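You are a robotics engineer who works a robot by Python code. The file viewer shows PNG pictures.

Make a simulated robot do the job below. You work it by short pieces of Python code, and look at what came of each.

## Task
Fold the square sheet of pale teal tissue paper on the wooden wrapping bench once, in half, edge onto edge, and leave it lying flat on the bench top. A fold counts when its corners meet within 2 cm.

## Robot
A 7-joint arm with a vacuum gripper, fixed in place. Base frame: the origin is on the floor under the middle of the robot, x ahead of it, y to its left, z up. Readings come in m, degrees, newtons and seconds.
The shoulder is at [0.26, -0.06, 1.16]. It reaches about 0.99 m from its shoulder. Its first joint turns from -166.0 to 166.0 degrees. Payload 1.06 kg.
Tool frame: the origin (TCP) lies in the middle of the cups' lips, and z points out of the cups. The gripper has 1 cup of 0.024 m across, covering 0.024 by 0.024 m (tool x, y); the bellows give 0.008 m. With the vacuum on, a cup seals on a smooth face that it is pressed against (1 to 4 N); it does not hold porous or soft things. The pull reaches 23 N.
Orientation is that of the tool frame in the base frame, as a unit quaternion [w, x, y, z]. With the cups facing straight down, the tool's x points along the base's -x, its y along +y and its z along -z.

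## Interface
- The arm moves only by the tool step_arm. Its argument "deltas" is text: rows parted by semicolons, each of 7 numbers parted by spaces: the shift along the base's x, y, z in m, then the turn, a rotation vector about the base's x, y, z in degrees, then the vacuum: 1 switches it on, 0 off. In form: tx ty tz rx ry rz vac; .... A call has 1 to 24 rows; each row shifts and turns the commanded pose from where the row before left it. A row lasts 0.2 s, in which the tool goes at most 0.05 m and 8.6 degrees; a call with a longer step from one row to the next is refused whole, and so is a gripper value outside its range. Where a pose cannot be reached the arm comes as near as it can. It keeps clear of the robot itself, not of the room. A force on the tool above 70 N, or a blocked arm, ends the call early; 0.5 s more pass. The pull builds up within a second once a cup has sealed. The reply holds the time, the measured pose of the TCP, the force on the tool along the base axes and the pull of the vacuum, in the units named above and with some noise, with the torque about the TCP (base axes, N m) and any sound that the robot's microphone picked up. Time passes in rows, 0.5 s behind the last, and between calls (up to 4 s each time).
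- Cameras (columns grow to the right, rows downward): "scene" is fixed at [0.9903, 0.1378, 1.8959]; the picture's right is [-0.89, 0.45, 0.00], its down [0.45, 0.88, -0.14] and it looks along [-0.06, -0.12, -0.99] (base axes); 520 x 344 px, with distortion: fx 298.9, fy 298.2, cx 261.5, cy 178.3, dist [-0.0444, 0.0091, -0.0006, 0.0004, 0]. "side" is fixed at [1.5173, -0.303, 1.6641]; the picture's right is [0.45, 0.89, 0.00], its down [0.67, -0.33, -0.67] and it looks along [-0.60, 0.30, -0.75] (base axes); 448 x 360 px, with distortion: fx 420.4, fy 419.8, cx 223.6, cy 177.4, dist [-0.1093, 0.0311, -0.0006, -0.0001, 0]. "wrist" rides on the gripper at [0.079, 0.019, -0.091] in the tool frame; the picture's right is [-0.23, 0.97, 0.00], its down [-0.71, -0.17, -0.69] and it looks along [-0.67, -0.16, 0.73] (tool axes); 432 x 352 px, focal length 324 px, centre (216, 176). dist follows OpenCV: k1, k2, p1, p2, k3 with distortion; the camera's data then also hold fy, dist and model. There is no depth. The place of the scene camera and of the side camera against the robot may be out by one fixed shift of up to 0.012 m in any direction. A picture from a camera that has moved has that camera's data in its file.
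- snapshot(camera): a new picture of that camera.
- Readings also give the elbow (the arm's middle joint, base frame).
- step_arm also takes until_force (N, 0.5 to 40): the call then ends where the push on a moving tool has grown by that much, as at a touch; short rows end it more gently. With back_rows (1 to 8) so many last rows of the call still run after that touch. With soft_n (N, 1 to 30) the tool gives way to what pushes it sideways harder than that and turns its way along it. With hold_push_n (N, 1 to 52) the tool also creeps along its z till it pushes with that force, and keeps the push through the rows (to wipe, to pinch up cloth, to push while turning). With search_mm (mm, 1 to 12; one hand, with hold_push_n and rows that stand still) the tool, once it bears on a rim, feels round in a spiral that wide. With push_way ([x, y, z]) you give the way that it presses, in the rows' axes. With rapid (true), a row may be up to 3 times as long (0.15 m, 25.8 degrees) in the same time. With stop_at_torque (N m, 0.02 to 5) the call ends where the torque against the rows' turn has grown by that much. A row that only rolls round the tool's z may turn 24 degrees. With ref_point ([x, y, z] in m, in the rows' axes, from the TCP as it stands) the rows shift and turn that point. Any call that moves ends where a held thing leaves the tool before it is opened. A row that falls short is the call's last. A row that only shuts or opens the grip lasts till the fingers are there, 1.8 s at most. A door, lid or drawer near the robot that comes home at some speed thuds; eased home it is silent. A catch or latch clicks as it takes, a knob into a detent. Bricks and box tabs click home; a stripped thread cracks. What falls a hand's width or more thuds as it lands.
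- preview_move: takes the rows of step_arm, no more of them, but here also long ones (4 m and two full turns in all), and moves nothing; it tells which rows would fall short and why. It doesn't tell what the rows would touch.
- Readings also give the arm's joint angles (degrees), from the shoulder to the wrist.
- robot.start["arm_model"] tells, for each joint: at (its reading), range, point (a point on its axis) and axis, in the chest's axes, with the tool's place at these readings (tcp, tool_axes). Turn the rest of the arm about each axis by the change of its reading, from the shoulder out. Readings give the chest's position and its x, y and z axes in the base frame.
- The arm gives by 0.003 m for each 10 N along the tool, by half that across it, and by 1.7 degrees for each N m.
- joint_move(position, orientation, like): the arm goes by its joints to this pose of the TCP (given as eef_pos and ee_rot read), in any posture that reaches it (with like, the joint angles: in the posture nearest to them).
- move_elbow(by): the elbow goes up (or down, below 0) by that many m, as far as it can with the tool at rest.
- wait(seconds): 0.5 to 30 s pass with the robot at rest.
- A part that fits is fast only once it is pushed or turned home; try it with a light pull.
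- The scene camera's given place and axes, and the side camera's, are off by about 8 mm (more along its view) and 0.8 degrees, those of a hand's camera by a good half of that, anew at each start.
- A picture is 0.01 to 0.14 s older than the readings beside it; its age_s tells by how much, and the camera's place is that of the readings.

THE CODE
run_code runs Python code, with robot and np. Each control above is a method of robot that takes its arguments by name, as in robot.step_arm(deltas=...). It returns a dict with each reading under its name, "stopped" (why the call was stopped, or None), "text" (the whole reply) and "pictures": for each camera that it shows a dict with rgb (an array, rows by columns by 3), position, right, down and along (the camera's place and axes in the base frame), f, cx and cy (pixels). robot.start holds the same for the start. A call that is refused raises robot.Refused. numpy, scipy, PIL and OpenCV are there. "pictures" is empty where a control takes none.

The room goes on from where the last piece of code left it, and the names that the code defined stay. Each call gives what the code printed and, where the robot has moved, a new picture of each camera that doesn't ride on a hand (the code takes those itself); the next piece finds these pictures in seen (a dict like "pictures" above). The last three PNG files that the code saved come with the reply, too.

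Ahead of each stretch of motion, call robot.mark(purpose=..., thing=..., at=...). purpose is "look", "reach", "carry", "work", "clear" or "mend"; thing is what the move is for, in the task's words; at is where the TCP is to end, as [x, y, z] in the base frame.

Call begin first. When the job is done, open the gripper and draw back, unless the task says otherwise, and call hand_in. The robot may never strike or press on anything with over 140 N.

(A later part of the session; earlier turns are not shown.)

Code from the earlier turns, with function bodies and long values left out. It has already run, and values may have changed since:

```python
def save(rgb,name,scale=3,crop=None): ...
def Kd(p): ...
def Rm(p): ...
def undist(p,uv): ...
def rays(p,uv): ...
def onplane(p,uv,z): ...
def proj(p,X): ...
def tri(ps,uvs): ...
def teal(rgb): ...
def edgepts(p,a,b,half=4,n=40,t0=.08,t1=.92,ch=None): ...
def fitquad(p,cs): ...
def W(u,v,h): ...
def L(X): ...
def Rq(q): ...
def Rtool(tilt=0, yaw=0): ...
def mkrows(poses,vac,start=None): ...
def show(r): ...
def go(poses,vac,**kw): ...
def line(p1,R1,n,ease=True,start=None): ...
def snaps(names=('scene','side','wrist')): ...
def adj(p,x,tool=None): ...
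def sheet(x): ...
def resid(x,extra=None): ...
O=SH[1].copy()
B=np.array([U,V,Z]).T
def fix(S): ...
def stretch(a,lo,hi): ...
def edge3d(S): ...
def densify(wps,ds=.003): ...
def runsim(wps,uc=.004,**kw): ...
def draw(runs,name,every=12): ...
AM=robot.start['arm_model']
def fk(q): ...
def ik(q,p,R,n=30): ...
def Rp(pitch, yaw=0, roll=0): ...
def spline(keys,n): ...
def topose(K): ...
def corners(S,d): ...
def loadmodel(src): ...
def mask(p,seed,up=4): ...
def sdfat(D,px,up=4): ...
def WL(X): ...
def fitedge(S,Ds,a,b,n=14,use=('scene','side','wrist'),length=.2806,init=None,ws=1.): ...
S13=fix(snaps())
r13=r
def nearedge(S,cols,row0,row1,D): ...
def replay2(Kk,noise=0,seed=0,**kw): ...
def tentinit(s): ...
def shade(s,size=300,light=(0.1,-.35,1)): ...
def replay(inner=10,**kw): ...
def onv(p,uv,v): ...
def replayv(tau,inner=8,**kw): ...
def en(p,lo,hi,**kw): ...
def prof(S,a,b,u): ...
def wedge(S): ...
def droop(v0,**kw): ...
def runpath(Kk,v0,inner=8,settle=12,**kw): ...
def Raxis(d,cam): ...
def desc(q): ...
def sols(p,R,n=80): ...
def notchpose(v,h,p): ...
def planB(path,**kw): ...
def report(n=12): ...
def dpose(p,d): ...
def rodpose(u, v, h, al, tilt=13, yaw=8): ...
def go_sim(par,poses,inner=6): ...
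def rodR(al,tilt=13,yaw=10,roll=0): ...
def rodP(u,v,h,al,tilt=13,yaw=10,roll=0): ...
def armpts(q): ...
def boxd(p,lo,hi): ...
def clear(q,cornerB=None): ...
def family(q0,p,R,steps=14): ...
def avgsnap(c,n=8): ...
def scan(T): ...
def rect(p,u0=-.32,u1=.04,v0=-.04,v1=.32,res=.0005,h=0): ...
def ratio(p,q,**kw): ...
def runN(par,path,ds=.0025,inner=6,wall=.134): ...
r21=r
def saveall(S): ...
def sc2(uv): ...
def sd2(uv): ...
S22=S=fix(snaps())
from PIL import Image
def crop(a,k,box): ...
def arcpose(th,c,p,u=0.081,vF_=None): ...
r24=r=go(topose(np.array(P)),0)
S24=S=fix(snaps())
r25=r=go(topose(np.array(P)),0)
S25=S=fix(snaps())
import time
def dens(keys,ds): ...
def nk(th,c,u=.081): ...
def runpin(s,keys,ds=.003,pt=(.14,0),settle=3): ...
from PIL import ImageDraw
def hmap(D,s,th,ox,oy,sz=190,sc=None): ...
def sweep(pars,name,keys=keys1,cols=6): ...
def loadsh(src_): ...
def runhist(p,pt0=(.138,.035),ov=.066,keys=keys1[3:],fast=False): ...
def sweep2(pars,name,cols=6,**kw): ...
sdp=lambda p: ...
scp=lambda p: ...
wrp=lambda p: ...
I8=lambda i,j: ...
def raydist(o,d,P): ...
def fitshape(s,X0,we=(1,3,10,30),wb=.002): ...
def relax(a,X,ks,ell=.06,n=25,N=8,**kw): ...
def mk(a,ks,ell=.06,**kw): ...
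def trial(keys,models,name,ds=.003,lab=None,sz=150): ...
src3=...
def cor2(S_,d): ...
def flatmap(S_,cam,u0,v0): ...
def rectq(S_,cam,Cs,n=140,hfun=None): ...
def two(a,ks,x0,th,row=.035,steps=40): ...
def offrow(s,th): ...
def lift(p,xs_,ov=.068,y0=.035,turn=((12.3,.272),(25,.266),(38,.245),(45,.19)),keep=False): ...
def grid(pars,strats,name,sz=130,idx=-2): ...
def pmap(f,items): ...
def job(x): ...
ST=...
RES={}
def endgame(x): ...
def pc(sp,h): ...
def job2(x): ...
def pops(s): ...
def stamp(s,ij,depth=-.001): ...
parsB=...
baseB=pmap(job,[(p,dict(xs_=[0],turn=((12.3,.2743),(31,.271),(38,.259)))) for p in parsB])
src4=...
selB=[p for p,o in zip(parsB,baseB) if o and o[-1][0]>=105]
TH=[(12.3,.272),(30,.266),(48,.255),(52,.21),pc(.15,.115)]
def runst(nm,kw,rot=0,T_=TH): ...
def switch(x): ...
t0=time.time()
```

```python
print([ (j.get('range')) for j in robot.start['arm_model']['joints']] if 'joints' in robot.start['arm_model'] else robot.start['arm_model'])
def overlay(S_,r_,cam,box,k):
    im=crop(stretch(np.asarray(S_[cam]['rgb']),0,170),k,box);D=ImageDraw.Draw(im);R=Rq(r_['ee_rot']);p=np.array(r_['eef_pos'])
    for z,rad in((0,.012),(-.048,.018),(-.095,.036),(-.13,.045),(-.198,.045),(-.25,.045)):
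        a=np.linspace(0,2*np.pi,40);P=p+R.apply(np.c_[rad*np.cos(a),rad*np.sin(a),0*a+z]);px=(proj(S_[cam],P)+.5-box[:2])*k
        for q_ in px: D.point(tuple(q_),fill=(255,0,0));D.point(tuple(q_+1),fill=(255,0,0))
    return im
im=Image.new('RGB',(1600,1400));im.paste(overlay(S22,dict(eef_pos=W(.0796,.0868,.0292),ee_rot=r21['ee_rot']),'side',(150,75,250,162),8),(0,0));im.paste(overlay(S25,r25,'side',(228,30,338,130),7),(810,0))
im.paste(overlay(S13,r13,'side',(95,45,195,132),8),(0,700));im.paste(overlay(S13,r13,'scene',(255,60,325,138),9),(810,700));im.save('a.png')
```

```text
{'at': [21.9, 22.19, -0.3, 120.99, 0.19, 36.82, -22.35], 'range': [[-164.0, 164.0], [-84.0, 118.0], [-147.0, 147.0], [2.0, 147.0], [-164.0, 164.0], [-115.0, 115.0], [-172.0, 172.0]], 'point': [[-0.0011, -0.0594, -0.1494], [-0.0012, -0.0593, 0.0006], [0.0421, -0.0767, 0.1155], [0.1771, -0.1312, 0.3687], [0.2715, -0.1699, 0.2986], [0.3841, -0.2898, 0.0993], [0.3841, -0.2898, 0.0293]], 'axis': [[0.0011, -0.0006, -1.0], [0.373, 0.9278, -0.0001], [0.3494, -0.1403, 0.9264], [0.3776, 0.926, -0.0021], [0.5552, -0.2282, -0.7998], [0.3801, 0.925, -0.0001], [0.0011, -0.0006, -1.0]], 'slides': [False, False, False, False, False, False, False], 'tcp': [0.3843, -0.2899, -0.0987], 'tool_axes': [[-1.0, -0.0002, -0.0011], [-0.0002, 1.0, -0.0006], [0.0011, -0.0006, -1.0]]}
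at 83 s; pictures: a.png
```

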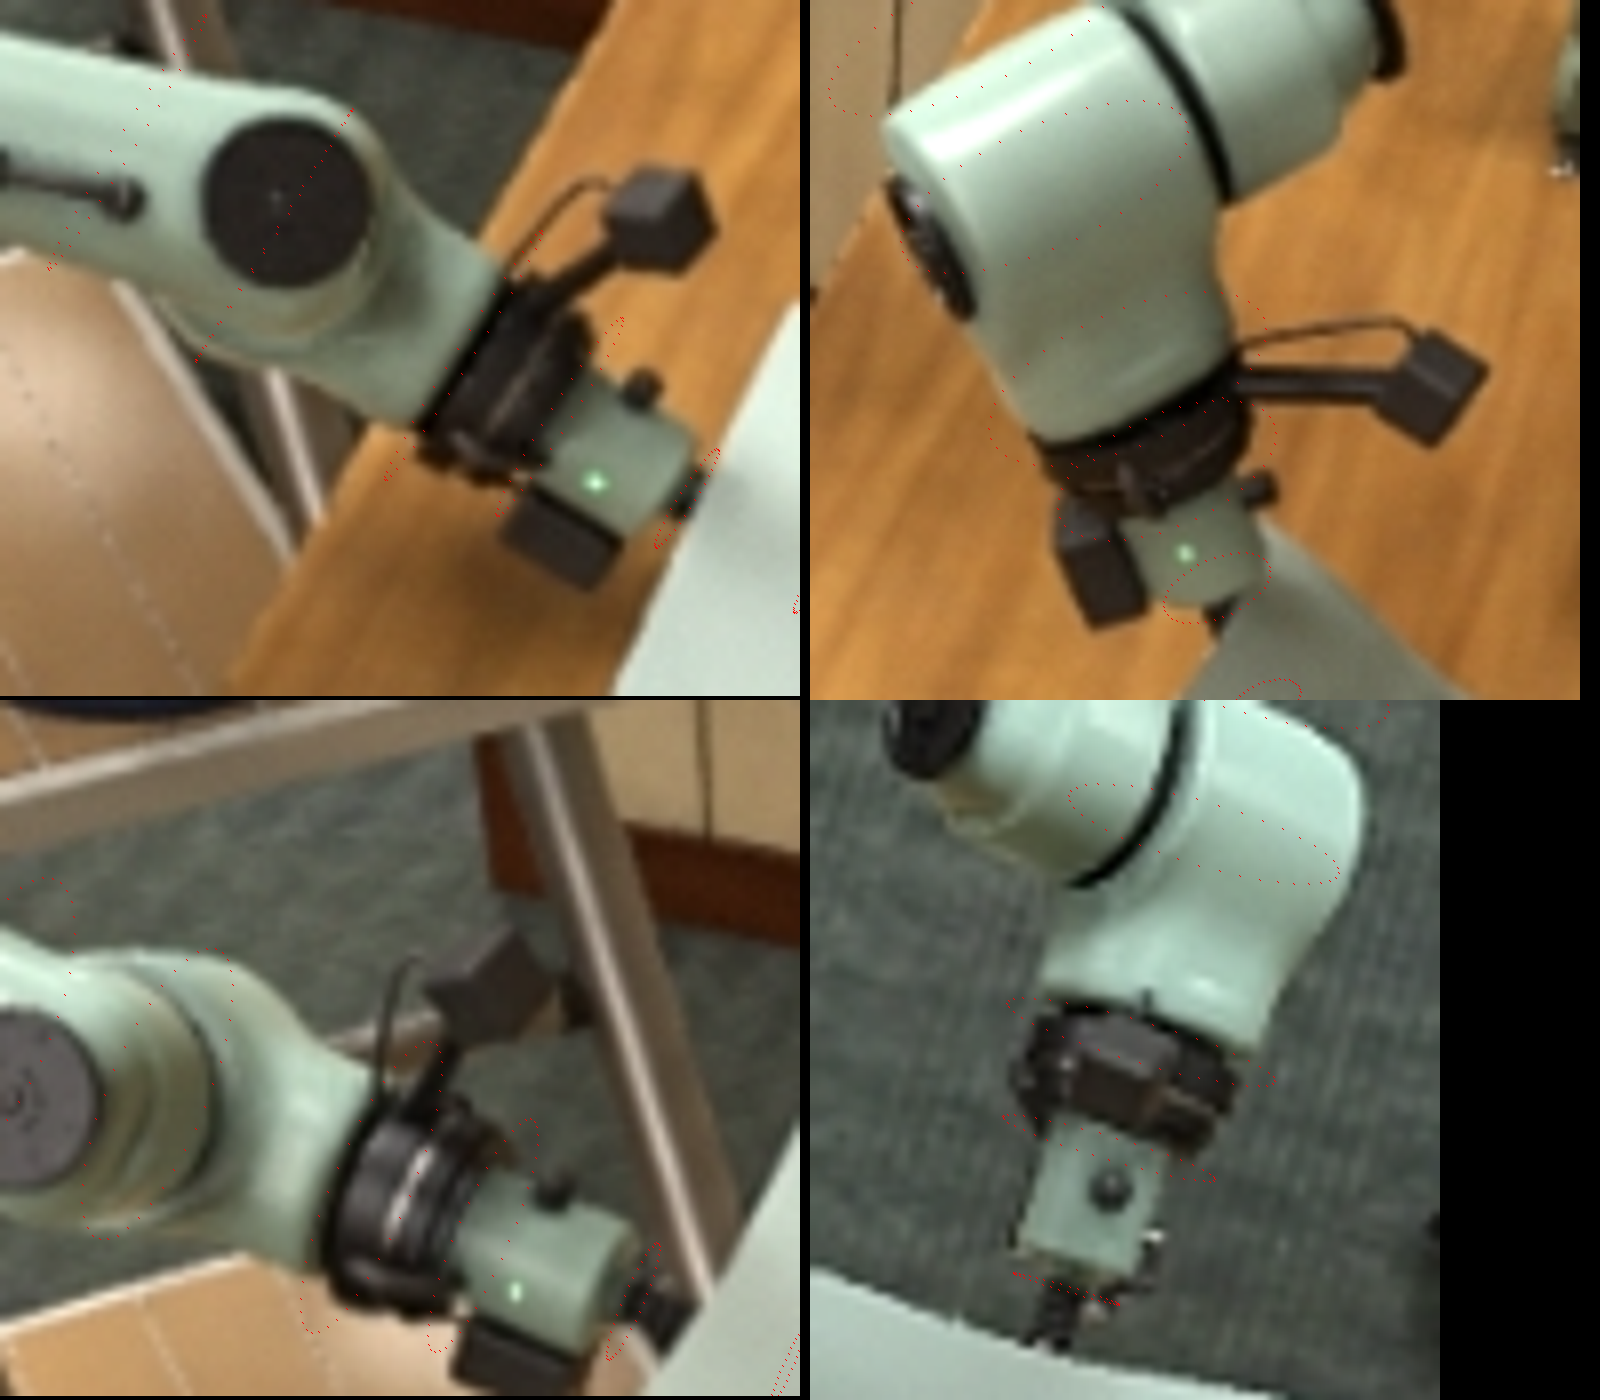

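```python
qn=np.array(r25['joint angles']);pts,ax,R_=fk(qn);fe=pts[4]+ax[4]*((pts[5]-pts[4])@ax[4]);j=(fe-pts[5]);print(np.linalg.norm(j),desc(qn),j@ax[5])
def ring(S_,cam,box,k,q,spec):
    im=crop(stretch(np.asarray(S_[cam]['rgb']),0,190),k,box);D=ImageDraw.Draw(im);pts,ax,R=fk(q);fe=pts[4]+ax[4]*((pts[5]-pts[4])@ax[4]);j=(fe-pts[5])/np.linalg.norm(fe-pts[5]);z=R.apply([0,0,1]);a=np.linspace(0,2*np.pi,90)[:,None]
    for kind,t,rad in spec:
        c,n=(pts[5]+j*t,j) if kind=='j' else (pts[7]+z*t,z)
        e1=np.cross(n,[.3,.5,.8]);e1/=np.linalg.norm(e1);e2=np.cross(n,e1);px=(proj(S_[cam],c+rad*(np.cos(a)*e1+np.sin(a)*e2))+.5-box[:2])*k
        D.line([tuple(x) for x in px],fill=(255,0,0) if kind=='j' else (255,255,0))
    return im
spec=[('j',-.04,.045),('j',.035,.045),('j',.105,.03),('z',0,.012),('z',-.055,.02),('z',-.103,.031),('z',-.135,.035)]
im=Image.new('RGB',(1600,1400));im.paste(ring(S24,'side',(205,25,315,135),7,r24['joint angles'],spec),(0,0));im.paste(ring(S25,'side',(228,20,338,130),7,r25['joint angles'],spec),(810,0))
im.paste(ring(S25,'scene',(268,152,340,222),9,r25['joint angles'],spec),(0,770));im.paste(ring(S13,'scene',(255,60,325,130),9,r13['joint angles'],spec),(810,770));im.save('a.png')
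```

```text
0.06809156483707855 q [-29  51 -16  74  40  36 115] elbow [ 0.3  -0.14  0.49] wrist [0.082 0.09  0.294] fore-end [0.124 0.138 0.318] 0.06809491583626007
at 83 s; pictures: a.png
```

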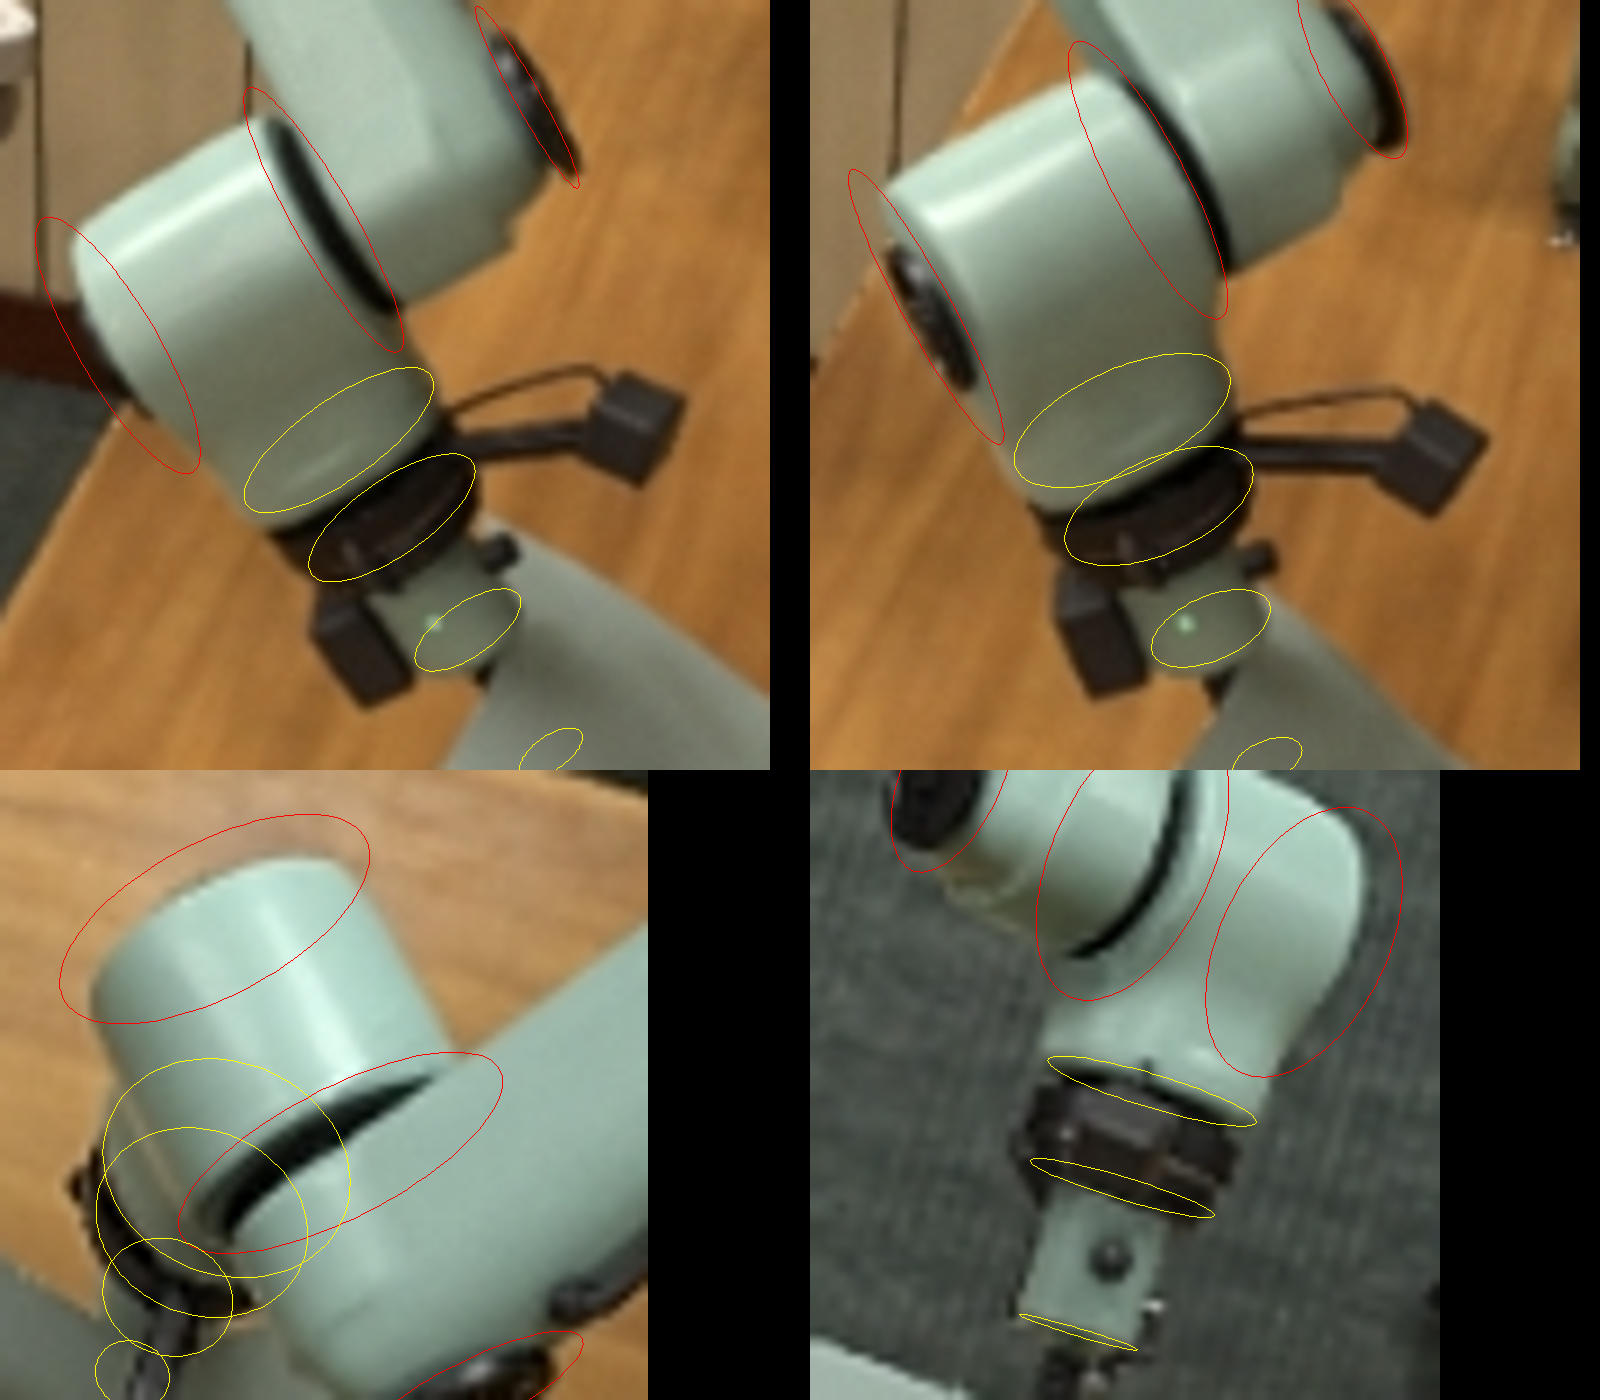

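```python
def armcloud(q):
    # surface-ish samples (centre, radius) in bench axes
    pts,ax,R=fk(q);j=ax[5];fe=pts[5]+j*.068;out={}
    e1=np.cross(j,[.3,.5,.8]);e1/=np.linalg.norm(e1);e2=np.cross(j,e1);a=np.linspace(0,2*np.pi,24,endpoint=False)[:,None];cir=np.cos(a)*e1+np.sin(a)*e2
    out['wrist']=(np.vstack([pts[5]+j*t+.038*cir for t in(-.036,0,.034)]),0)
    out['fend']=(np.vstack([pts[5]+j*t+.04*cir for t in(.04,.07,.105)]),0)
    out['fore']=(np.array([pts[4]+(fe-pts[4])*t for t in np.linspace(.1,.9,9)]),.044)
    out['elbow']=(np.array([pts[3],(pts[3]+pts[4])/2,pts[4]]),.08)
    out['upper']=(np.array([pts[1]+(pts[3]-pts[1])*t for t in np.linspace(.3,1,6)]),.065)
    T=lambda P:pts[7]+R.apply(np.array(P,float));c2=np.c_[np.cos(a),np.sin(a),0*a]
    out['tool']=(np.vstack([T(c2*r+[0,0,z]) for z,r in((0,.012),(-.052,.02),(-.1,.033),(-.135,.036),(-.165,.037))]),0)
    out['cam']=(T([[.088,.021,-.101]]),.024);out['stalk']=(T([[.04,.01,-.118],[.06,.015,-.11]]),.006)
    out['ej']=(T([[x,y,z] for x in(-.022,-.04) for y in(-.012,.012) for z in(-.048,-.09)]),0)
    return {k:((P-O)@B,r) for k,(P,r) in out.items()}
def bd(P,lo,hi):
    lo,hi=np.array(lo),np.array(hi);d=np.maximum(lo-P,P-hi);return np.linalg.norm(np.maximum(d,0),axis=1)+np.minimum(d.max(1),0)
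def clear2(q,extra={}):
    out={}
    for n,(P,r) in armcloud(q).items():
        ds={'bench':np.minimum(np.minimum(bd(P,[-2,-.083,-.042],[2,1,0]),bd(P,[-2,-.07,-1],[2,1,-.04])),bd(P,[.2,-.103,-.2],[.36,0,-.14])),'cart':bd(O+P@B.T,[-.4,-.235,.9],[.365,.235,.966]),'box':bd(P,[.008,.372,0],[.153,.55,.1]),'disp':bd(P,[.29,.28,0],[.62,.6,.14]),'shelf':bd(P,[-2,.335,.28],[2,1,.6])}
        for k,(lo,hi,skip) in extra.items():
            if n not in skip: ds[k]=bd(P,lo,hi)
        for k,d in ds.items():
            d=float(d.min()-r)
            if k not in out or d<out[k][0]: out[k]=(round(d,3),n)
    return out
LIM=np.array(AM['range'])
def rodR(tilt=10.5,yaw=0,phi=0):
    # cup toward -u, raised by tilt, turned by yaw toward +v; phi: camera angle about the axis, 0 = toward -v, 90 = up
    t,y,f=np.radians([tilt,yaw,phi]);d=np.array([-np.cos(t)*np.cos(y),np.cos(t)*np.sin(y),np.sin(t)]);up=np.array([0,0,1.])-d*d[2];up/=np.linalg.norm(up);o=np.array([0,-1.,0]);o-=d*(o@d)+up*(o@up);o/=np.linalg.norm(o)
    return Raxis(d,np.cos(f)*o+np.sin(f)*up)
rg=np.random.default_rng(0)
for uc in (-.1,.08):
    p=W(uc-.1,-.135,-.045);R=rodR(10.5,0,15);sols=[]
    for i in range(150):
        q=ik(rg.uniform(LIM[:,0],LIM[:,1]),p,R,40);q=(q+180)%360-180;pts,ax,Rt=fk(q)
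        if np.linalg.norm(pts[7]-p)<1e-4 and (q[:6]>LIM[:6,0]).all() and (q[:6]<LIM[:6,1]).all() and q[1]>0 and abs(q[2])<100: sols.append(q)
    for q in sorted(sols,key=lambda q:(q[5]>0,q[2])):
        c=clear2(q,{'sheet':([uc-.14,-.155,-.03],[uc+.14,0,.0],('tool','wrist','ej','stalk'))});print(uc,desc(q),c['bench'],c['cart'],c['sheet'])
```

```text
-0.1 q [ -37  112  -67   75  106  -37 -117] elbow [ 0.32 -0.1   0.09] wrist [-0.005 -0.135 -0.081] fore-end [-0.006 -0.067 -0.083] (-0.06, 'fore') (0.06, 'upper') (-0.015, 'fore')
-0.1 q [ -36  110  -64   75  102  -39 -116] elbow [ 0.31 -0.1   0.1 ] wrist [-0.005 -0.135 -0.081] fore-end [-0.006 -0.067 -0.084] (-0.062, 'fore') (0.066, 'upper') (-0.018, 'fore')
-0.1 q [ -36  109  -63   75  100  -41 -116] elbow [ 0.31 -0.09  0.11] wrist [-0.005 -0.135 -0.081] fore-end [-0.006 -0.067 -0.084] (-0.064, 'fore') (0.069, 'upper') (-0.019, 'fore')
-0.1 q [ -32  104  -55   74   91  -48 -115] elbow [ 0.29 -0.09  0.14] wrist [-0.005 -0.135 -0.081] fore-end [-0.006 -0.067 -0.085] (-0.061, 'fore') (0.084, 'upper') (-0.027, 'fore')
-0.1 q [ -29   99  -47   75   84  -54 -115] elbow [ 0.26 -0.09  0.17] wrist [-0.005 -0.135 -0.081] fore-end [-0.006 -0.067 -0.085] (-0.061, 'fore') (0.098, 'upper') (-0.035, 'fore')
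-0.1 q [ -24   95  -39   75   76  -61 -117] elbow [ 0.23 -0.1   0.2 ] wrist [-0.005 -0.135 -0.081] fore-end [-0.006 -0.067 -0.083] (-0.061, 'fore') (0.11, 'upper') (-0.042, 'fore')
-0.1 q [   0   83   -1   78   45  -86 -131] elbow [ 0.11 -0.17  0.27] wrist [-0.005 -0.135 -0.081] fore-end [-0.003 -0.069 -0.067] (-0.048, 'fore') (0.133, 'upper') (-0.055, 'fore')
-0.1 q [   2   83    3   78   42  -88 -133] elbow [ 0.1  -0.19  0.27] wrist [-0.005 -0.135 -0.081] fore-end [-0.002 -0.069 -0.064] (-0.047, 'fend') (0.133, 'upper') (-0.057, 'fore')
-0.1 q [   4   83    5   79   40  -90 -134] elbow [ 0.09 -0.19  0.27] wrist [-0.005 -0.135 -0.081] fore-end [-0.002 -0.07  -0.063] (-0.047, 'fend') (0.134, 'upper') (-0.058, 'fore')
-0.1 q [  26   87   36   84   10 -102 -156] elbow [ 0.02 -0.31  0.25] wrist [-0.005 -0.135 -0.081] fore-end [ 0.002 -0.081 -0.04 ] (-0.031, 'fore') (0.126, 'upper') (-0.054, 'fore')
-0.1 q [  28   88   38   84    8 -102 -158] elbow [ 0.02 -0.32  0.24] wrist [-0.005 -0.135 -0.081] fore-end [ 0.003 -0.083 -0.038] (-0.029, 'fore') (0.124, 'upper') (-0.055, 'fore')
-0.1 q [  33   91   45   86    0 -103 -165] elbow [ 0.01 -0.35  0.22] wrist [-0.005 -0.135 -0.081] fore-end [ 0.004 -0.088 -0.033] (-0.021, 'fore') (0.119, 'upper') (-0.059, 'fore')
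-0.1 q [  35   92   48   87   -3 -103 -167] elbow [ 0.   -0.36  0.22] wrist [-0.005 -0.135 -0.081] fore-end [ 0.004 -0.09  -0.031] (-0.02, 'fend') (0.116, 'upper') (-0.058, 'fore')
-0.1 q [ 52 115  75  93 -36 -94 163] elbow [ 0.03 -0.48  0.08] wrist [-0.005 -0.135 -0.081] fore-end [ 0.007 -0.122 -0.015] (-0.001, 'fend') (0.033, 'upper') (-0.053, 'fore')
-0.1 q [ -38  108  -63   98 -104   41   96] elbow [ 0.32 -0.09  0.11] wrist [-0.005 -0.135 -0.081] fore-end [ 0.002 -0.191 -0.043] (-0.024, 'elbow') (0.071, 'upper') (-0.026, 'fore')
-0.1 q [ -19   89  -37   96 -120   70   83] elbow [ 0.2  -0.11  0.24] wrist [-0.005 -0.135 -0.081] fore-end [-0.001 -0.198 -0.057] (0.017, 'wrist') (0.123, 'upper') (-0.026, 'fore')
-0.1 q [  19   84    8   91 -155   99   52] elbow [ 0.03 -0.28  0.27] wrist [-0.005 -0.135 -0.081] fore-end [-0.007 -0.202 -0.092] (0.021, 'wrist') (0.132, 'upper') (0.013, 'fore')
-0.1 q [  19   84    9   91 -156  100   51] elbow [ 0.03 -0.28  0.26] wrist [-0.005 -0.135 -0.081] fore-end [-0.008 -0.202 -0.093] (0.021, 'wrist') (0.131, 'upper') (0.013, 'fore')
-0.1 q [ 52 118  63  79 143  91   1] elbow [ 0.04 -0.48  0.05] wrist [-0.005 -0.135 -0.081] fore-end [-0.016 -0.168 -0.14 ] (0.014, 'wrist') (0.019, 'upper') (0.044, 'cam')
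0.08 q [ -67  114  -63   98  124  -31 -122] elbow [ 0.51 -0.11  0.07] wrist [ 0.175 -0.135 -0.081] fore-end [ 0.176 -0.067 -0.077] (-0.068, 'elbow') (-0.007, 'upper') (-0.015, 'fore')
0.08 q [ -66  113  -61   98  121  -33 -121] elbow [ 0.51 -0.11  0.08] wrist [ 0.175 -0.135 -0.081] fore-end [ 0.175 -0.067 -0.079] (-0.063, 'elbow') (0.0, 'upper') (-0.015, 'fore')
0.08 q [ -65  112  -60   98  119  -34 -119] elbow [ 0.5  -0.1   0.09] wrist [ 0.175 -0.135 -0.081] fore-end [ 0.175 -0.067 -0.08 ] (-0.059, 'elbow') (0.007, 'upper') (-0.014, 'fore')
0.08 q [ -64  111  -59   98  117  -36 -118] elbow [ 0.5  -0.1   0.09] wrist [ 0.175 -0.135 -0.081] fore-end [ 0.175 -0.067 -0.081] (-0.06, 'fore') (0.014, 'upper') (-0.014, 'fore')
0.08 q [ -61  107  -55   97  110  -42 -115] elbow [ 0.48 -0.09  0.12] wrist [ 0.175 -0.135 -0.081] fore-end [ 0.174 -0.067 -0.086] (-0.064, 'fore') (0.039, 'upper') (-0.019, 'fore')
0.08 q [ -39   88  -28   96   82  -73 -111] elbow [ 0.35 -0.06  0.24] wrist [ 0.175 -0.135 -0.081] fore-end [ 0.173 -0.068 -0.09 ] (-0.062, 'fore') (0.122, 'upper') (-0.05, 'fore')
0.08 q [   0   82   18  100   44 -114 -131] elbow [ 0.12 -0.17  0.28] wrist [ 0.175 -0.135 -0.081] fore-end [ 0.177 -0.069 -0.067] (-0.049, 'fore') (0.137, 'upper') (-0.055, 'fore')
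0.08 q [   2   82   19  100   42 -115 -132] elbow [ 0.11 -0.17  0.28] wrist [ 0.175 -0.135 -0.081] fore-end [ 0.178 -0.069 -0.066] (-0.048, 'fore') (0.137, 'upper') (-0.056, 'fore')
0.08 q [-69 114 -56 119 -87  31  96] elbow [ 0.52 -0.12  0.07] wrist [ 0.175 -0.135 -0.081] fore-end [ 0.182 -0.191 -0.043] (-0.038, 'elbow') (-0.015, 'upper') (-0.021, 'fore')
0.08 q [ -39   86  -31  118 -106   75   90] elbow [ 0.34 -0.06  0.25] wrist [ 0.175 -0.135 -0.081] fore-end [ 0.181 -0.195 -0.049] (0.015, 'wrist') (0.127, 'upper') (-0.033, 'fore')
0.08 q [ -37   85  -28  118 -107   78   89] elbow [ 0.33 -0.06  0.26] wrist [ 0.175 -0.135 -0.081] fore-end [ 0.18  -0.195 -0.05 ] (0.015, 'wrist') (0.13, 'upper') (-0.032, 'fore')
0.08 q [ -28   82  -21  118 -111   88   86] elbow [ 0.27 -0.08  0.28] wrist [ 0.175 -0.135 -0.081] fore-end [ 0.18  -0.197 -0.053] (0.016, 'wrist') (0.136, 'upper') (-0.027, 'fore')
0.08 q [ -19   80  -13  118 -117   97   82] elbow [ 0.22 -0.1   0.3 ] wrist [ 0.175 -0.135 -0.081] fore-end [ 0.179 -0.199 -0.057] (0.017, 'wrist') (0.141, 'upper') (-0.023, 'fore')
at 83 s; pictures: none, as the robot has not moved
```

```python
def rodR(tilt=10.5,yaw=0,phi=0,sg=-1):
    t,y,f=np.radians([tilt,yaw,phi]);d=np.array([sg*np.cos(t)*np.cos(y),np.cos(t)*np.sin(y),np.sin(t)]);up=np.array([0,0,1.])-d*d[2];up/=np.linalg.norm(up);o=np.array([0,-1.,0]);o-=d*(o@d)+up*(o@up);o/=np.linalg.norm(o)
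    return Raxis(d,np.cos(f)*o+np.sin(f)*up)
def selfmotion(q,p,R,step=3,n=130):
    out=[];d0=None
    for i in range(n):
        pts,ax,Rt=fk(q);J=np.vstack([np.cross(ax,pts[7]-pts[:7]).T,.3*ax.T]);d=np.linalg.svd(J)[2][-1]
        if d0 is not None and d@d0<0: d=-d
        d0=d;q=ik(q+step*d,p,R,3);out.append(((q+180)%360-180))
    return out
def margin(q): return float(np.minimum(q-LIM[:,0],LIM[:,1]-q)[:6].min())
t0=time.time()
for sg,ucs in((-1,(-.3,-.22,-.15,-.1,-.05,0,.04)),(1,(.1,.2,.3,.4,.5))):
  for uc in ucs:
    p=W(uc+sg*.1,-.135,-.045);R=rodR(10.5,0,15,sg);best=[]
    for i in range(8):
        q=ik(rg.uniform(LIM[:,0],LIM[:,1]),p,R,40)
        if np.linalg.norm(fk(q)[0][7]-p)>1e-4: continue
        for q in selfmotion(q,p,R,6,60):
            if margin(q)>0:
                c=clear2(q,{'sheet':([uc-.14,-.155,-.03],[uc+.14,0,.0],('tool','wrist','ej','stalk'))});best.append((min(c['bench'][0],c['cart'][0]/2,c['sheet'][0]+.004,margin(q)/400),q,c))
    if best:
        sc,q,c=max(best,key=lambda x:x[0]);print(sg,uc,round(sc,3),desc(q),c['bench'],c['cart'],c['sheet'])
    else: print(sg,uc,'none')
print(time.time()-t0)
```

```text
-1 -0.3 0.008 q [ -4 114 -78  50 -88  35  70] elbow [ 0.13 -0.21  0.09] wrist [-0.205 -0.135 -0.081] fore-end [-0.203 -0.202 -0.071] (0.013, 'wrist') (0.067, 'upper') (0.004, 'fore')
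-1 -0.22 0.02 q [  20   89    2   68 -155   80   50] elbow [ 0.03 -0.29  0.23] wrist [-0.125 -0.135 -0.081] fore-end [-0.128 -0.202 -0.095] (0.022, 'wrist') (0.119, 'upper') (0.016, 'fore')
-1 -0.15 0.018 q [  19   85    6   83 -155   92   51] elbow [ 0.03 -0.28  0.25] wrist [-0.055 -0.135 -0.081] fore-end [-0.058 -0.202 -0.093] (0.022, 'wrist') (0.128, 'upper') (0.014, 'fore')
-1 -0.1 0.018 q [  20   84    9   91 -156  100   51] elbow [ 0.03 -0.29  0.26] wrist [-0.005 -0.135 -0.081] fore-end [-0.008 -0.202 -0.094] (0.022, 'wrist') (0.131, 'upper') (0.014, 'fore')
-1 -0.05 0.017 q [  21   84   14   98 -157  108   50] elbow [ 0.03 -0.29  0.26] wrist [ 0.045 -0.135 -0.081] fore-end [ 0.042 -0.202 -0.095] (0.022, 'wrist') (0.13, 'upper') (0.015, 'fore')
-1 0 -0.042 q [  54  118   71  107  -41 -107  157] elbow [ 0.04 -0.48  0.06] wrist [ 0.095 -0.135 -0.081] fore-end [ 0.107 -0.129 -0.014] (0.006, 'fend') (0.02, 'upper') (-0.046, 'fore')
-1 0.04 -0.05 q [  -2   81   11   96   46 -106 -129] elbow [ 0.13 -0.16  0.29] wrist [ 0.135 -0.135 -0.081] fore-end [ 0.137 -0.068 -0.069] (-0.05, 'fore') (0.139, 'upper') (-0.054, 'fore')
1 0.1 0.001 q [ 53 117  61  84 162 -94 153] elbow [ 0.04 -0.48  0.05] wrist [ 0.005 -0.135 -0.081] fore-end [ 0.016 -0.168 -0.14 ] (0.012, 'ej') (0.018, 'upper') (0.044, 'cam')
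1 0.2 none
1 0.3 none
1 0.4 -0.022 q [ -35   80   -9  126 -109 -102   64] elbow [ 0.32 -0.06  0.29] wrist [ 0.305 -0.135 -0.081] fore-end [ 0.299 -0.195 -0.05 ] (0.012, 'ej') (0.06, 'cam') (-0.026, 'fore')
1 0.5 0.008 q [   8  103   36  126 -134  -41   88] elbow [ 0.1  -0.21  0.13] wrist [ 0.405 -0.135 -0.081] fore-end [ 0.404 -0.203 -0.077] (0.012, 'ej') (0.016, 'cam') (0.006, 'fore')
22.709393739700317
at 83 s; pictures: none, as the robot has not moved
```

```python
from scipy.interpolate import PchipInterpolator
def sim2d(keys,ens,r=.025,v0=-.151,dt=2.5e-4,tail=1.,rec=.1,ve=-.083):
    # keys: t, contact v, contact h, flap angle ; ens rows: mub, mur, kb, lin(0/1), damping
    keys=np.array(keys,float);f=PchipInterpolator(keys[:,0],keys[:,1:]);T=np.arange(0,keys[-1,0]+tail,dt);K=f(np.minimum(T,keys[-1,0]));ps=np.radians(K[:,2]);C=K[:,0]+1j*K[:,1]-r*1j*np.exp(-1j*ps);Cv=np.gradient(C,dt);om=-np.gradient(ps,dt)
    ens=np.array(ens,float);mub,mur,kb,lin,dm=[ens[:,[k]] for k in range(5)];E=len(ens);x=np.tile(v0+np.arange(9)*.035+0j,(E,1));v=0*x;out=[];g=9.81;thp=np.zeros((E,7))
    for i in range(len(T)):
        e=np.diff(x);l=abs(e);t=e/l;de=np.diff(v);F=-1j*g-dm*v;fs=(1e6*(l-.035)+300*(de/t).real)*t
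        th=np.angle(t[:,1:]/t[:,:-1]);th=thp+(th-thp+np.pi)%(2*np.pi)-np.pi;thp=th;w=(de/t).imag/l;M=kb*g*(lin*th+(1-lin)*np.sin(th))+.02*np.diff(w)+50*np.maximum(th-3.08,0);Ms=np.zeros((E,8));Ms[:,:-1]+=M;Ms[:,1:]-=M;fs=fs-Ms/l*1j*t
        F[:,:-1]+=fs;F[:,1:]-=fs
        s=np.clip(((C[i]-x[:,:-1])/t).real/l,0,1);P=x[:,:-1]+s*e-C[i];d=abs(P);n=P/d;vr=v[:,:-1]+s*de-Cv[i]-om[i]*1j*P;N=np.maximum(1e5*(r-d)-100*(vr/n).real,0)*(d<r);fc=N*n-np.clip(1500*(vr/n).imag,-mur*N,mur*N)*1j*n
        F[:,:-1]+=(1-s)*fc;F[:,1:]+=s*fc
        Nb=np.maximum(-2e5*x.imag-300*v.imag,0)*(x.imag<0)*(x.real>ve)*(x.imag>-.004);F+=1j*Nb-np.clip(2000*v.real,-mub*Nb,mub*Nb)
        v=v+F*dt;x=x+v*dt
        if i%int(rec/dt)==0: out.append((T[i],C[i],x.copy()))
    return out
def draw2d(out,ens,name,r=.025,every=4,cols=3):
    w,h=560,300;im=Image.new('RGB',(w*cols,h*((len(ens)+cols-1)//cols)),'white');D=ImageDraw.Draw(im)
    for k,e in enumerate(ens):
        ox,oy=(k%cols)*w,(k//cols)*h;f=lambda z:(ox+(z.real+.2)*1000,oy+240-z.imag*1000);D.line([f(-.083-.03j),f(-.083+0j),f(.35+0j)],fill='brown');x=out[-1][2][k];D.text((ox+5,oy+5),'%s far %.3f near %.3f hmax %.3f'%(list(e),x[-1].real,x[0].real,x.imag.max()),fill='black')
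        for t,c,X in out[::every]:
            D.line([f(z) for z in X[k]],fill=(0,140,0));a,b=f(c-r+1j*r),f(c+r-1j*r);D.ellipse([a,b],outline=(200,200,200))
        D.line([f(z) for z in x],fill='red',width=2)
    im.save(name)
ens=[(mb,mr,.3,ln,2.) for ln in (0,1) for mb,mr in((.2,.3),(.25,1),(.3,.3),(.3,.6),(.3,1),(.5,.5))]
KP=[(0,-.13,-.04,0),(.6,-.13,-.035,0),(1.4,-.13,.0,0),(2.2,-.118,.045,22),(3,-.085,.095,42),(3.8,-.04,.135,62),(4.6,.005,.15,88),(5.4,.05,.135,120),(6.2,.085,.08,160),(7,.095,.01,185),(7.6,.095,.01,185),(8.6,.095,.1,185),(9.2,.2,.25,185)]
t0=time.time();o=sim2d(KP,ens);draw2d(o,ens,'a.png');print(time.time()-t0)
```

```text
16.15819501876831
at 83 s; pictures: a.png
```

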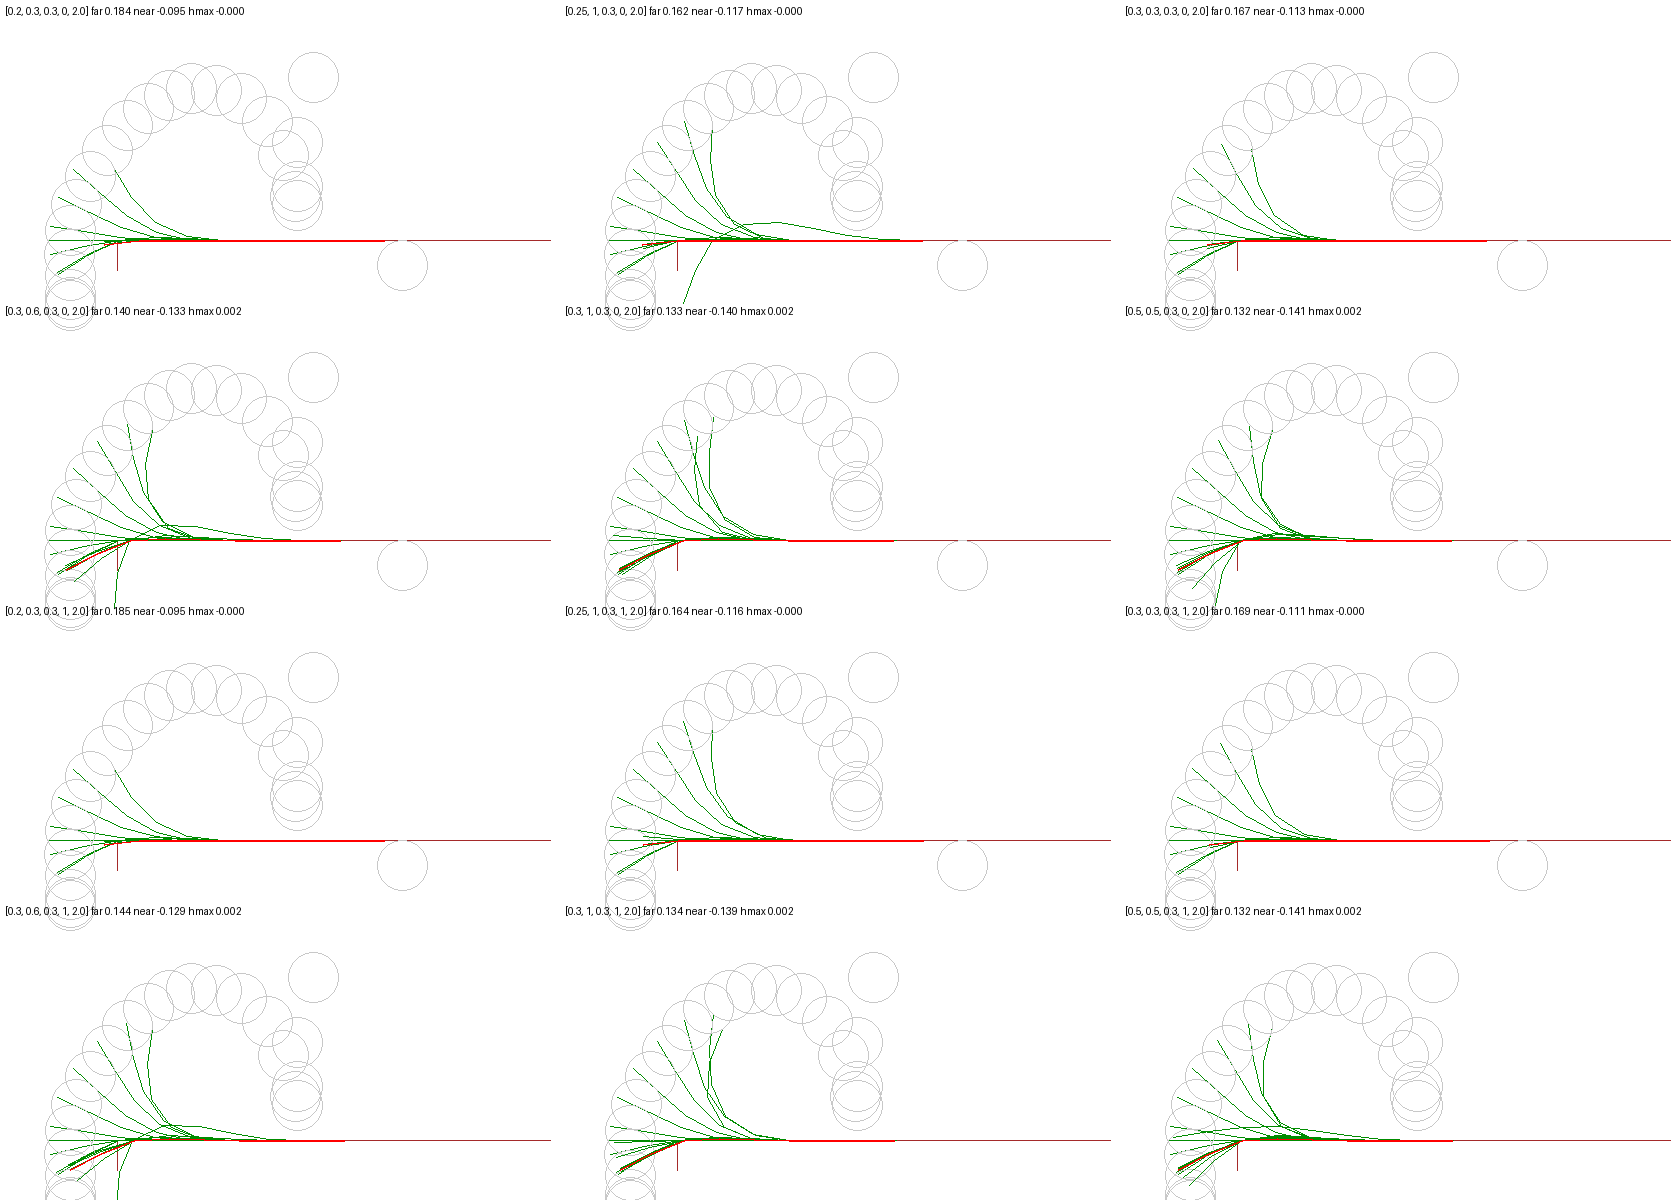

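```python
ens=[(mb,mr,.3,0,2.) for mb,mr in((.2,.3),(.25,1),(.3,.3),(.3,.6),(.3,1),(.4,.4),(.4,1),(.5,.5),(.7,.7))]
KP=[(0,-.13,-.04,0),(.3,-.13,-.035,0),(1.,-.13,.0,0),(1.8,-.115,.045,22),(2.6,-.075,.085,45),(3.4,-.03,.11,70),(4.2,.015,.115,95),(5,.055,.10,125),(5.8,.085,.06,160),(6.6,.095,.01,185),(7,.095,.01,185),(7.8,.095,.1,185),(8.3,.2,.25,185)]
KQ=[(0,-.13,-.04,0),(.3,-.13,-.035,0),(1.,-.13,.0,0),(1.8,-.115,.045,22),(2.6,-.075,.085,45),(3.4,-.03,.11,70),(4.2,.03,.115,100),(5,.09,.105,140),(5.8,.13,.07,180),(6.6,.14,.01,200),(7,.14,.01,200),(7.8,.14,.1,200),(8.3,.2,.25,200)]
oo=pmap(lambda K:sim2d(K,ens),[KP,KQ]);draw2d(oo[0],ens,'a.png');draw2d(oo[1],ens,'b.png')
```

```text
at 83 s; pictures: a.png, b.png
```

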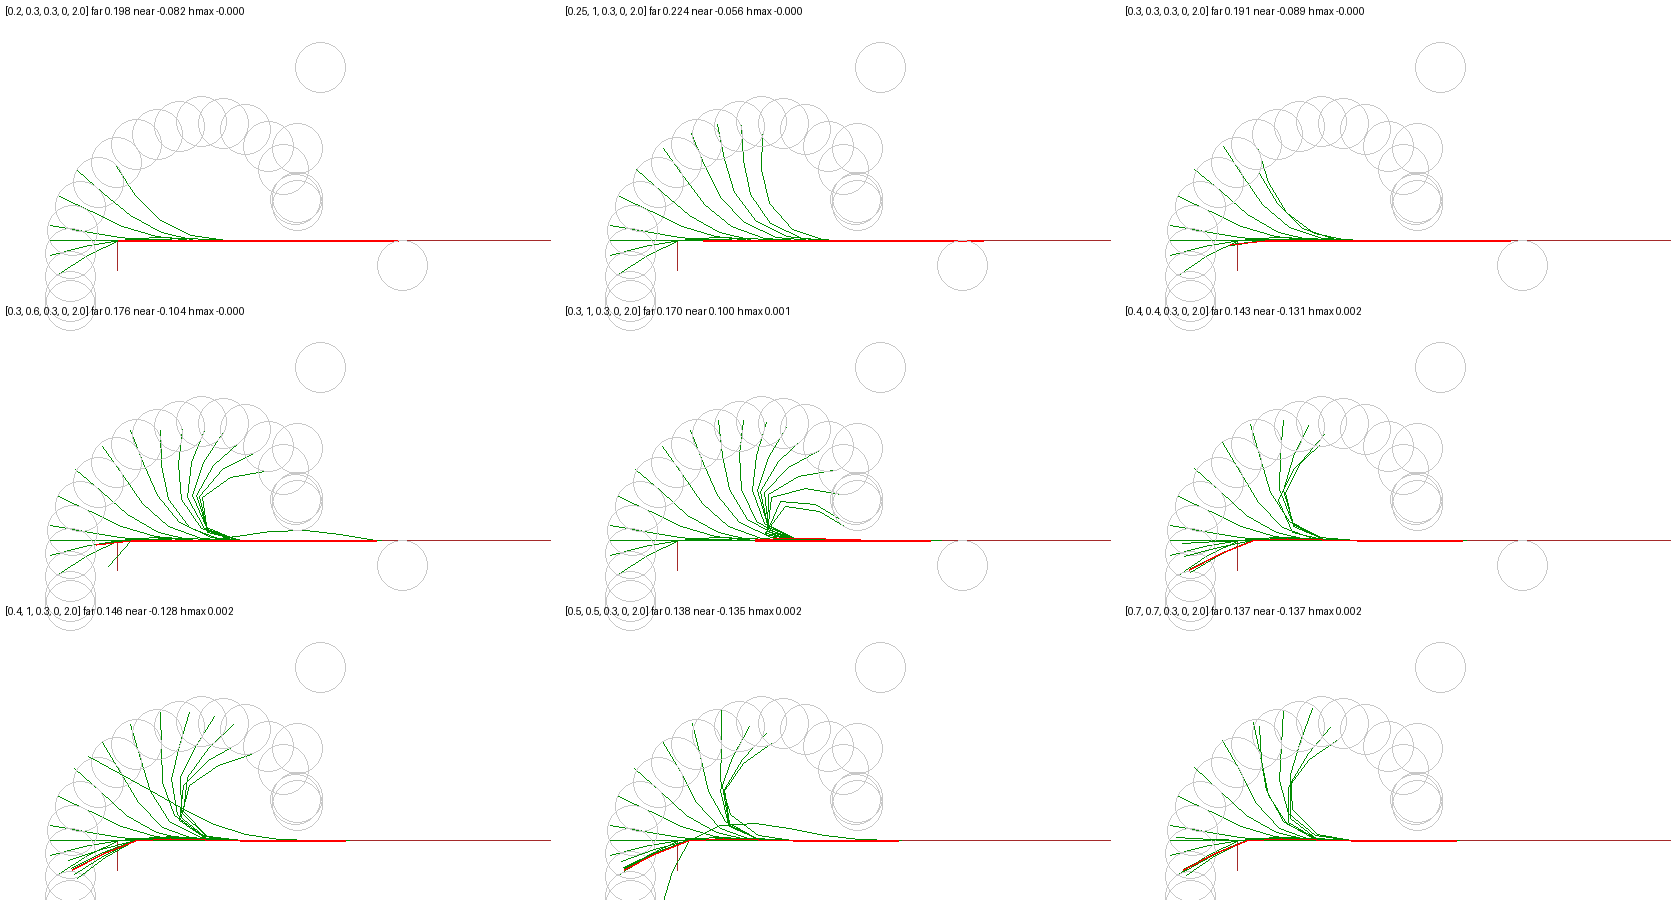

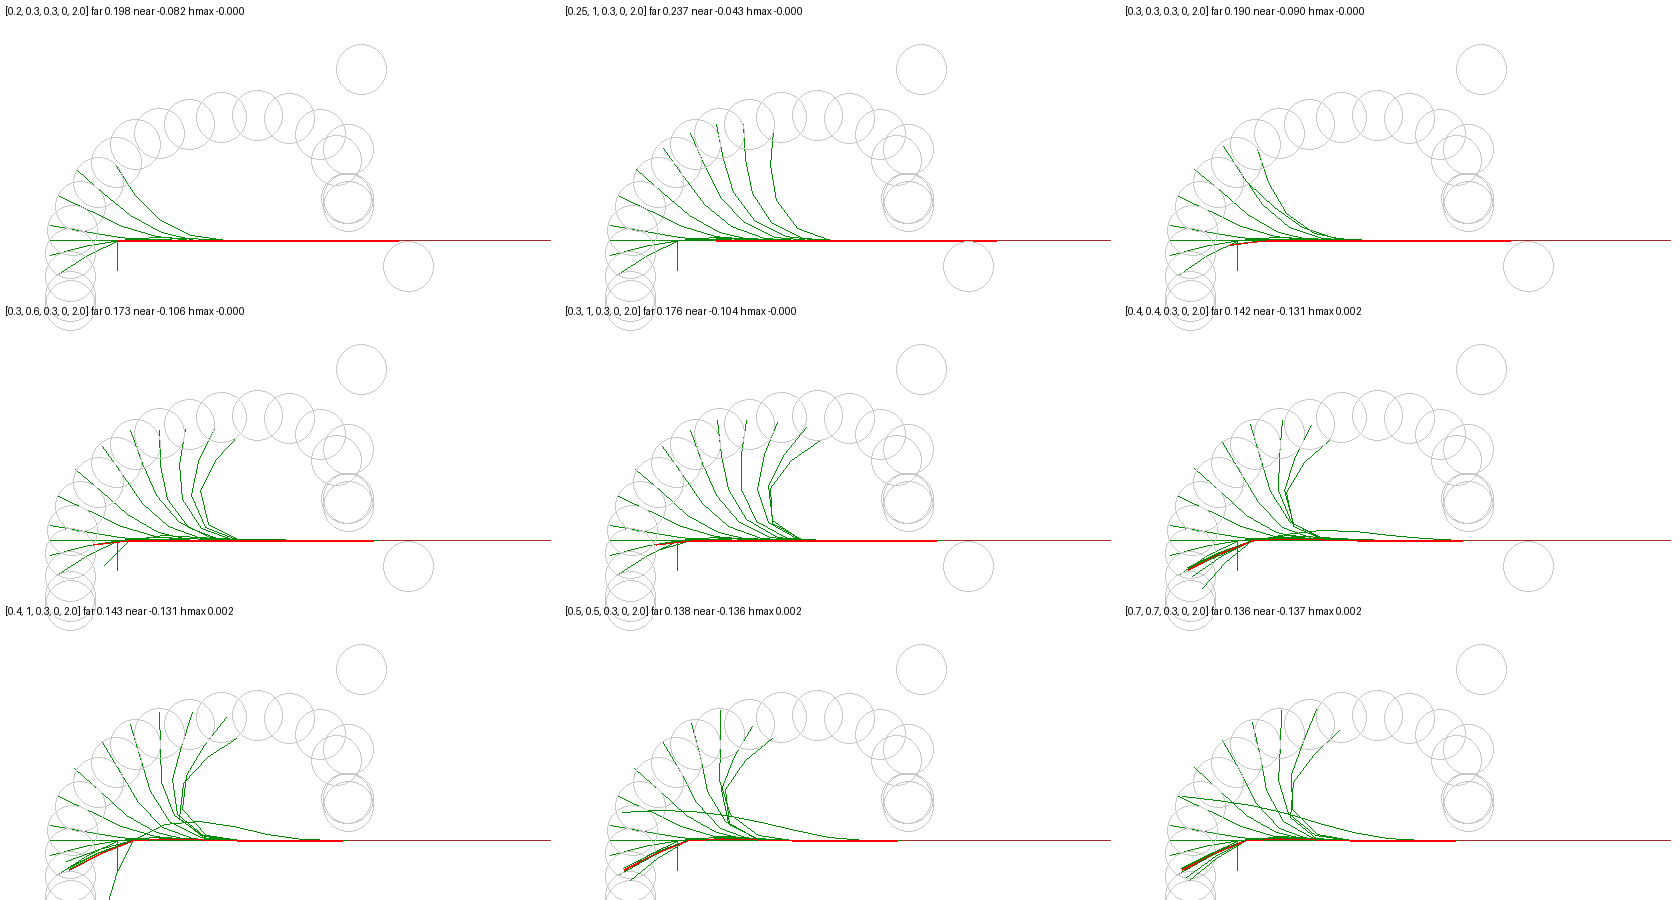

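```python
def prev(poses,start=None,vac=0):
    return robot.preview_move(deltas=mkrows(poses,vac,start))
def Rb(z,cam):
    return Raxis(np.array(z,float)@B,np.array(cam,float)@B)
col=np.array([.26,-.06,1.06])
for nm,cam in(('cam to column',(0,1,0)),('cam away',(0,-1,0)),('cam up',(0,0,1))):
    R1=Rb((-1,0,0),cam)
    ps=[(np.array([.6,-.33,1.08]),Rb((0,0,-1),cam if cam[2]==0 else (-1,0,0))),(np.array([.3,-.36,1.06]),Rb((-1,0,-1),cam)),(np.array([.16,-.34,1.06]),R1)]+[(np.array([.16,y,1.06]),R1) for y in np.arange(-.32,-.11,.02)]
    try: o=prev(ps);print(nm,{k:v for k,v in o.items() if k not in('text','pictures')} if 0 else '',o['text'][:1500],'\n')
    except robot.Refused as e: print(nm,e)
```

```text
cam to column  would fall short: row 7, 8, 9, 10, 11, 12, 13, 14 (row 7: joint 2, 4 at its end (1 is at the shoulder); short by 0.017 m and 0.0 degrees; no clear posture reaches the last pose from here) 

cam away  would fall short: row 7, 8, 9, 10, 11, 12, 13, 14 (row 7: joint 2, 4 at its end (1 is at the shoulder); short by 0.015 m and 0.0 degrees; no clear posture reaches the last pose from here) 

cam up  would fall short: row 7, 8, 9, 10, 11, 12, 13, 14 (row 7: joint 2, 4 at its end (1 is at the shoulder); short by 0.016 m and 0.0 degrees; no clear posture reaches the last pose from here)
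at 83 s; pictures: scene, side
```

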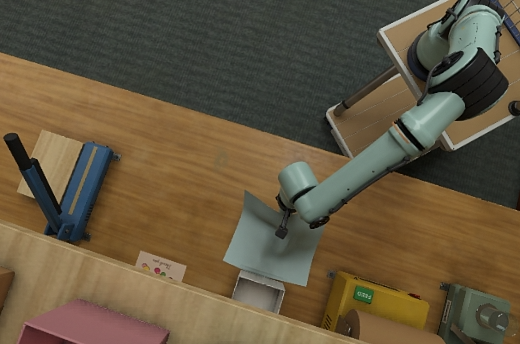

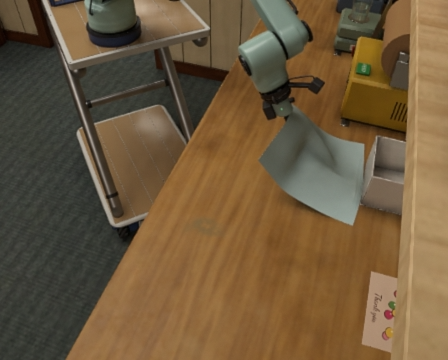

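```python
for nm,cam in(('cam down',(0,0,-1)),('cam up',(0,0,1)),('cam side',(0,1,0))):
    R1=Rb((-1,.1,0),cam);zs=np.arange(1.12,.975,-.01)
    ps=[(np.array([.5,.3,1.15]),Rb((0,0,-1),(1,0,0) if cam[2]<0 else (-1,0,0) if cam[2]>0 else cam)),(np.array([.15,.22,1.14]),R1)]+[(np.array([.13,.21,z]),R1) for z in zs]
    try: o=prev(ps);print(nm,o['text'][:600],'\n')
    except robot.Refused as e: print(nm,e)
print({i+3:round(z,2) for i,z in enumerate(zs)})
```

```text
cam down would fall short: row 2, 3, 4, 5, 6, 7, 8, 9, 10, 11, 12, 13, 14, 15, 16, 17 (row 2: the arm would meet the robot's body; short by 0.313 m and 79.0 degrees; no clear posture reaches the last pose from here) 

cam up would fall short: row 14, 15, 16, 17 (row 14: the arm would meet the robot's body; short by 0.01 m and 0.0 degrees; no clear posture reaches the last pose from here) 

cam side would fall short: row 13, 14, 15, 16, 17 (row 13: the arm would meet the robot's body; short by 0.004 m and 0.0 degrees; no clear posture reaches the last pose from here) 

{3: np.float64(1.12), 4: np.float64(1.11), 5: np.float64(1.1), 6: np.float64(1.09), 7: np.float64(1.08), 8: np.float64(1.07), 9: np.float64(1.06), 10: np.float64(1.05), 11: np.float64(1.04), 12: np.float64(1.03), 13: np.float64(1.02), 14: np.float64(1.01), 15: np.float64(1.0), 16: np.float64(0.99), 17: np.float64(0.98)}
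at 83 s; pictures: scene, side
```

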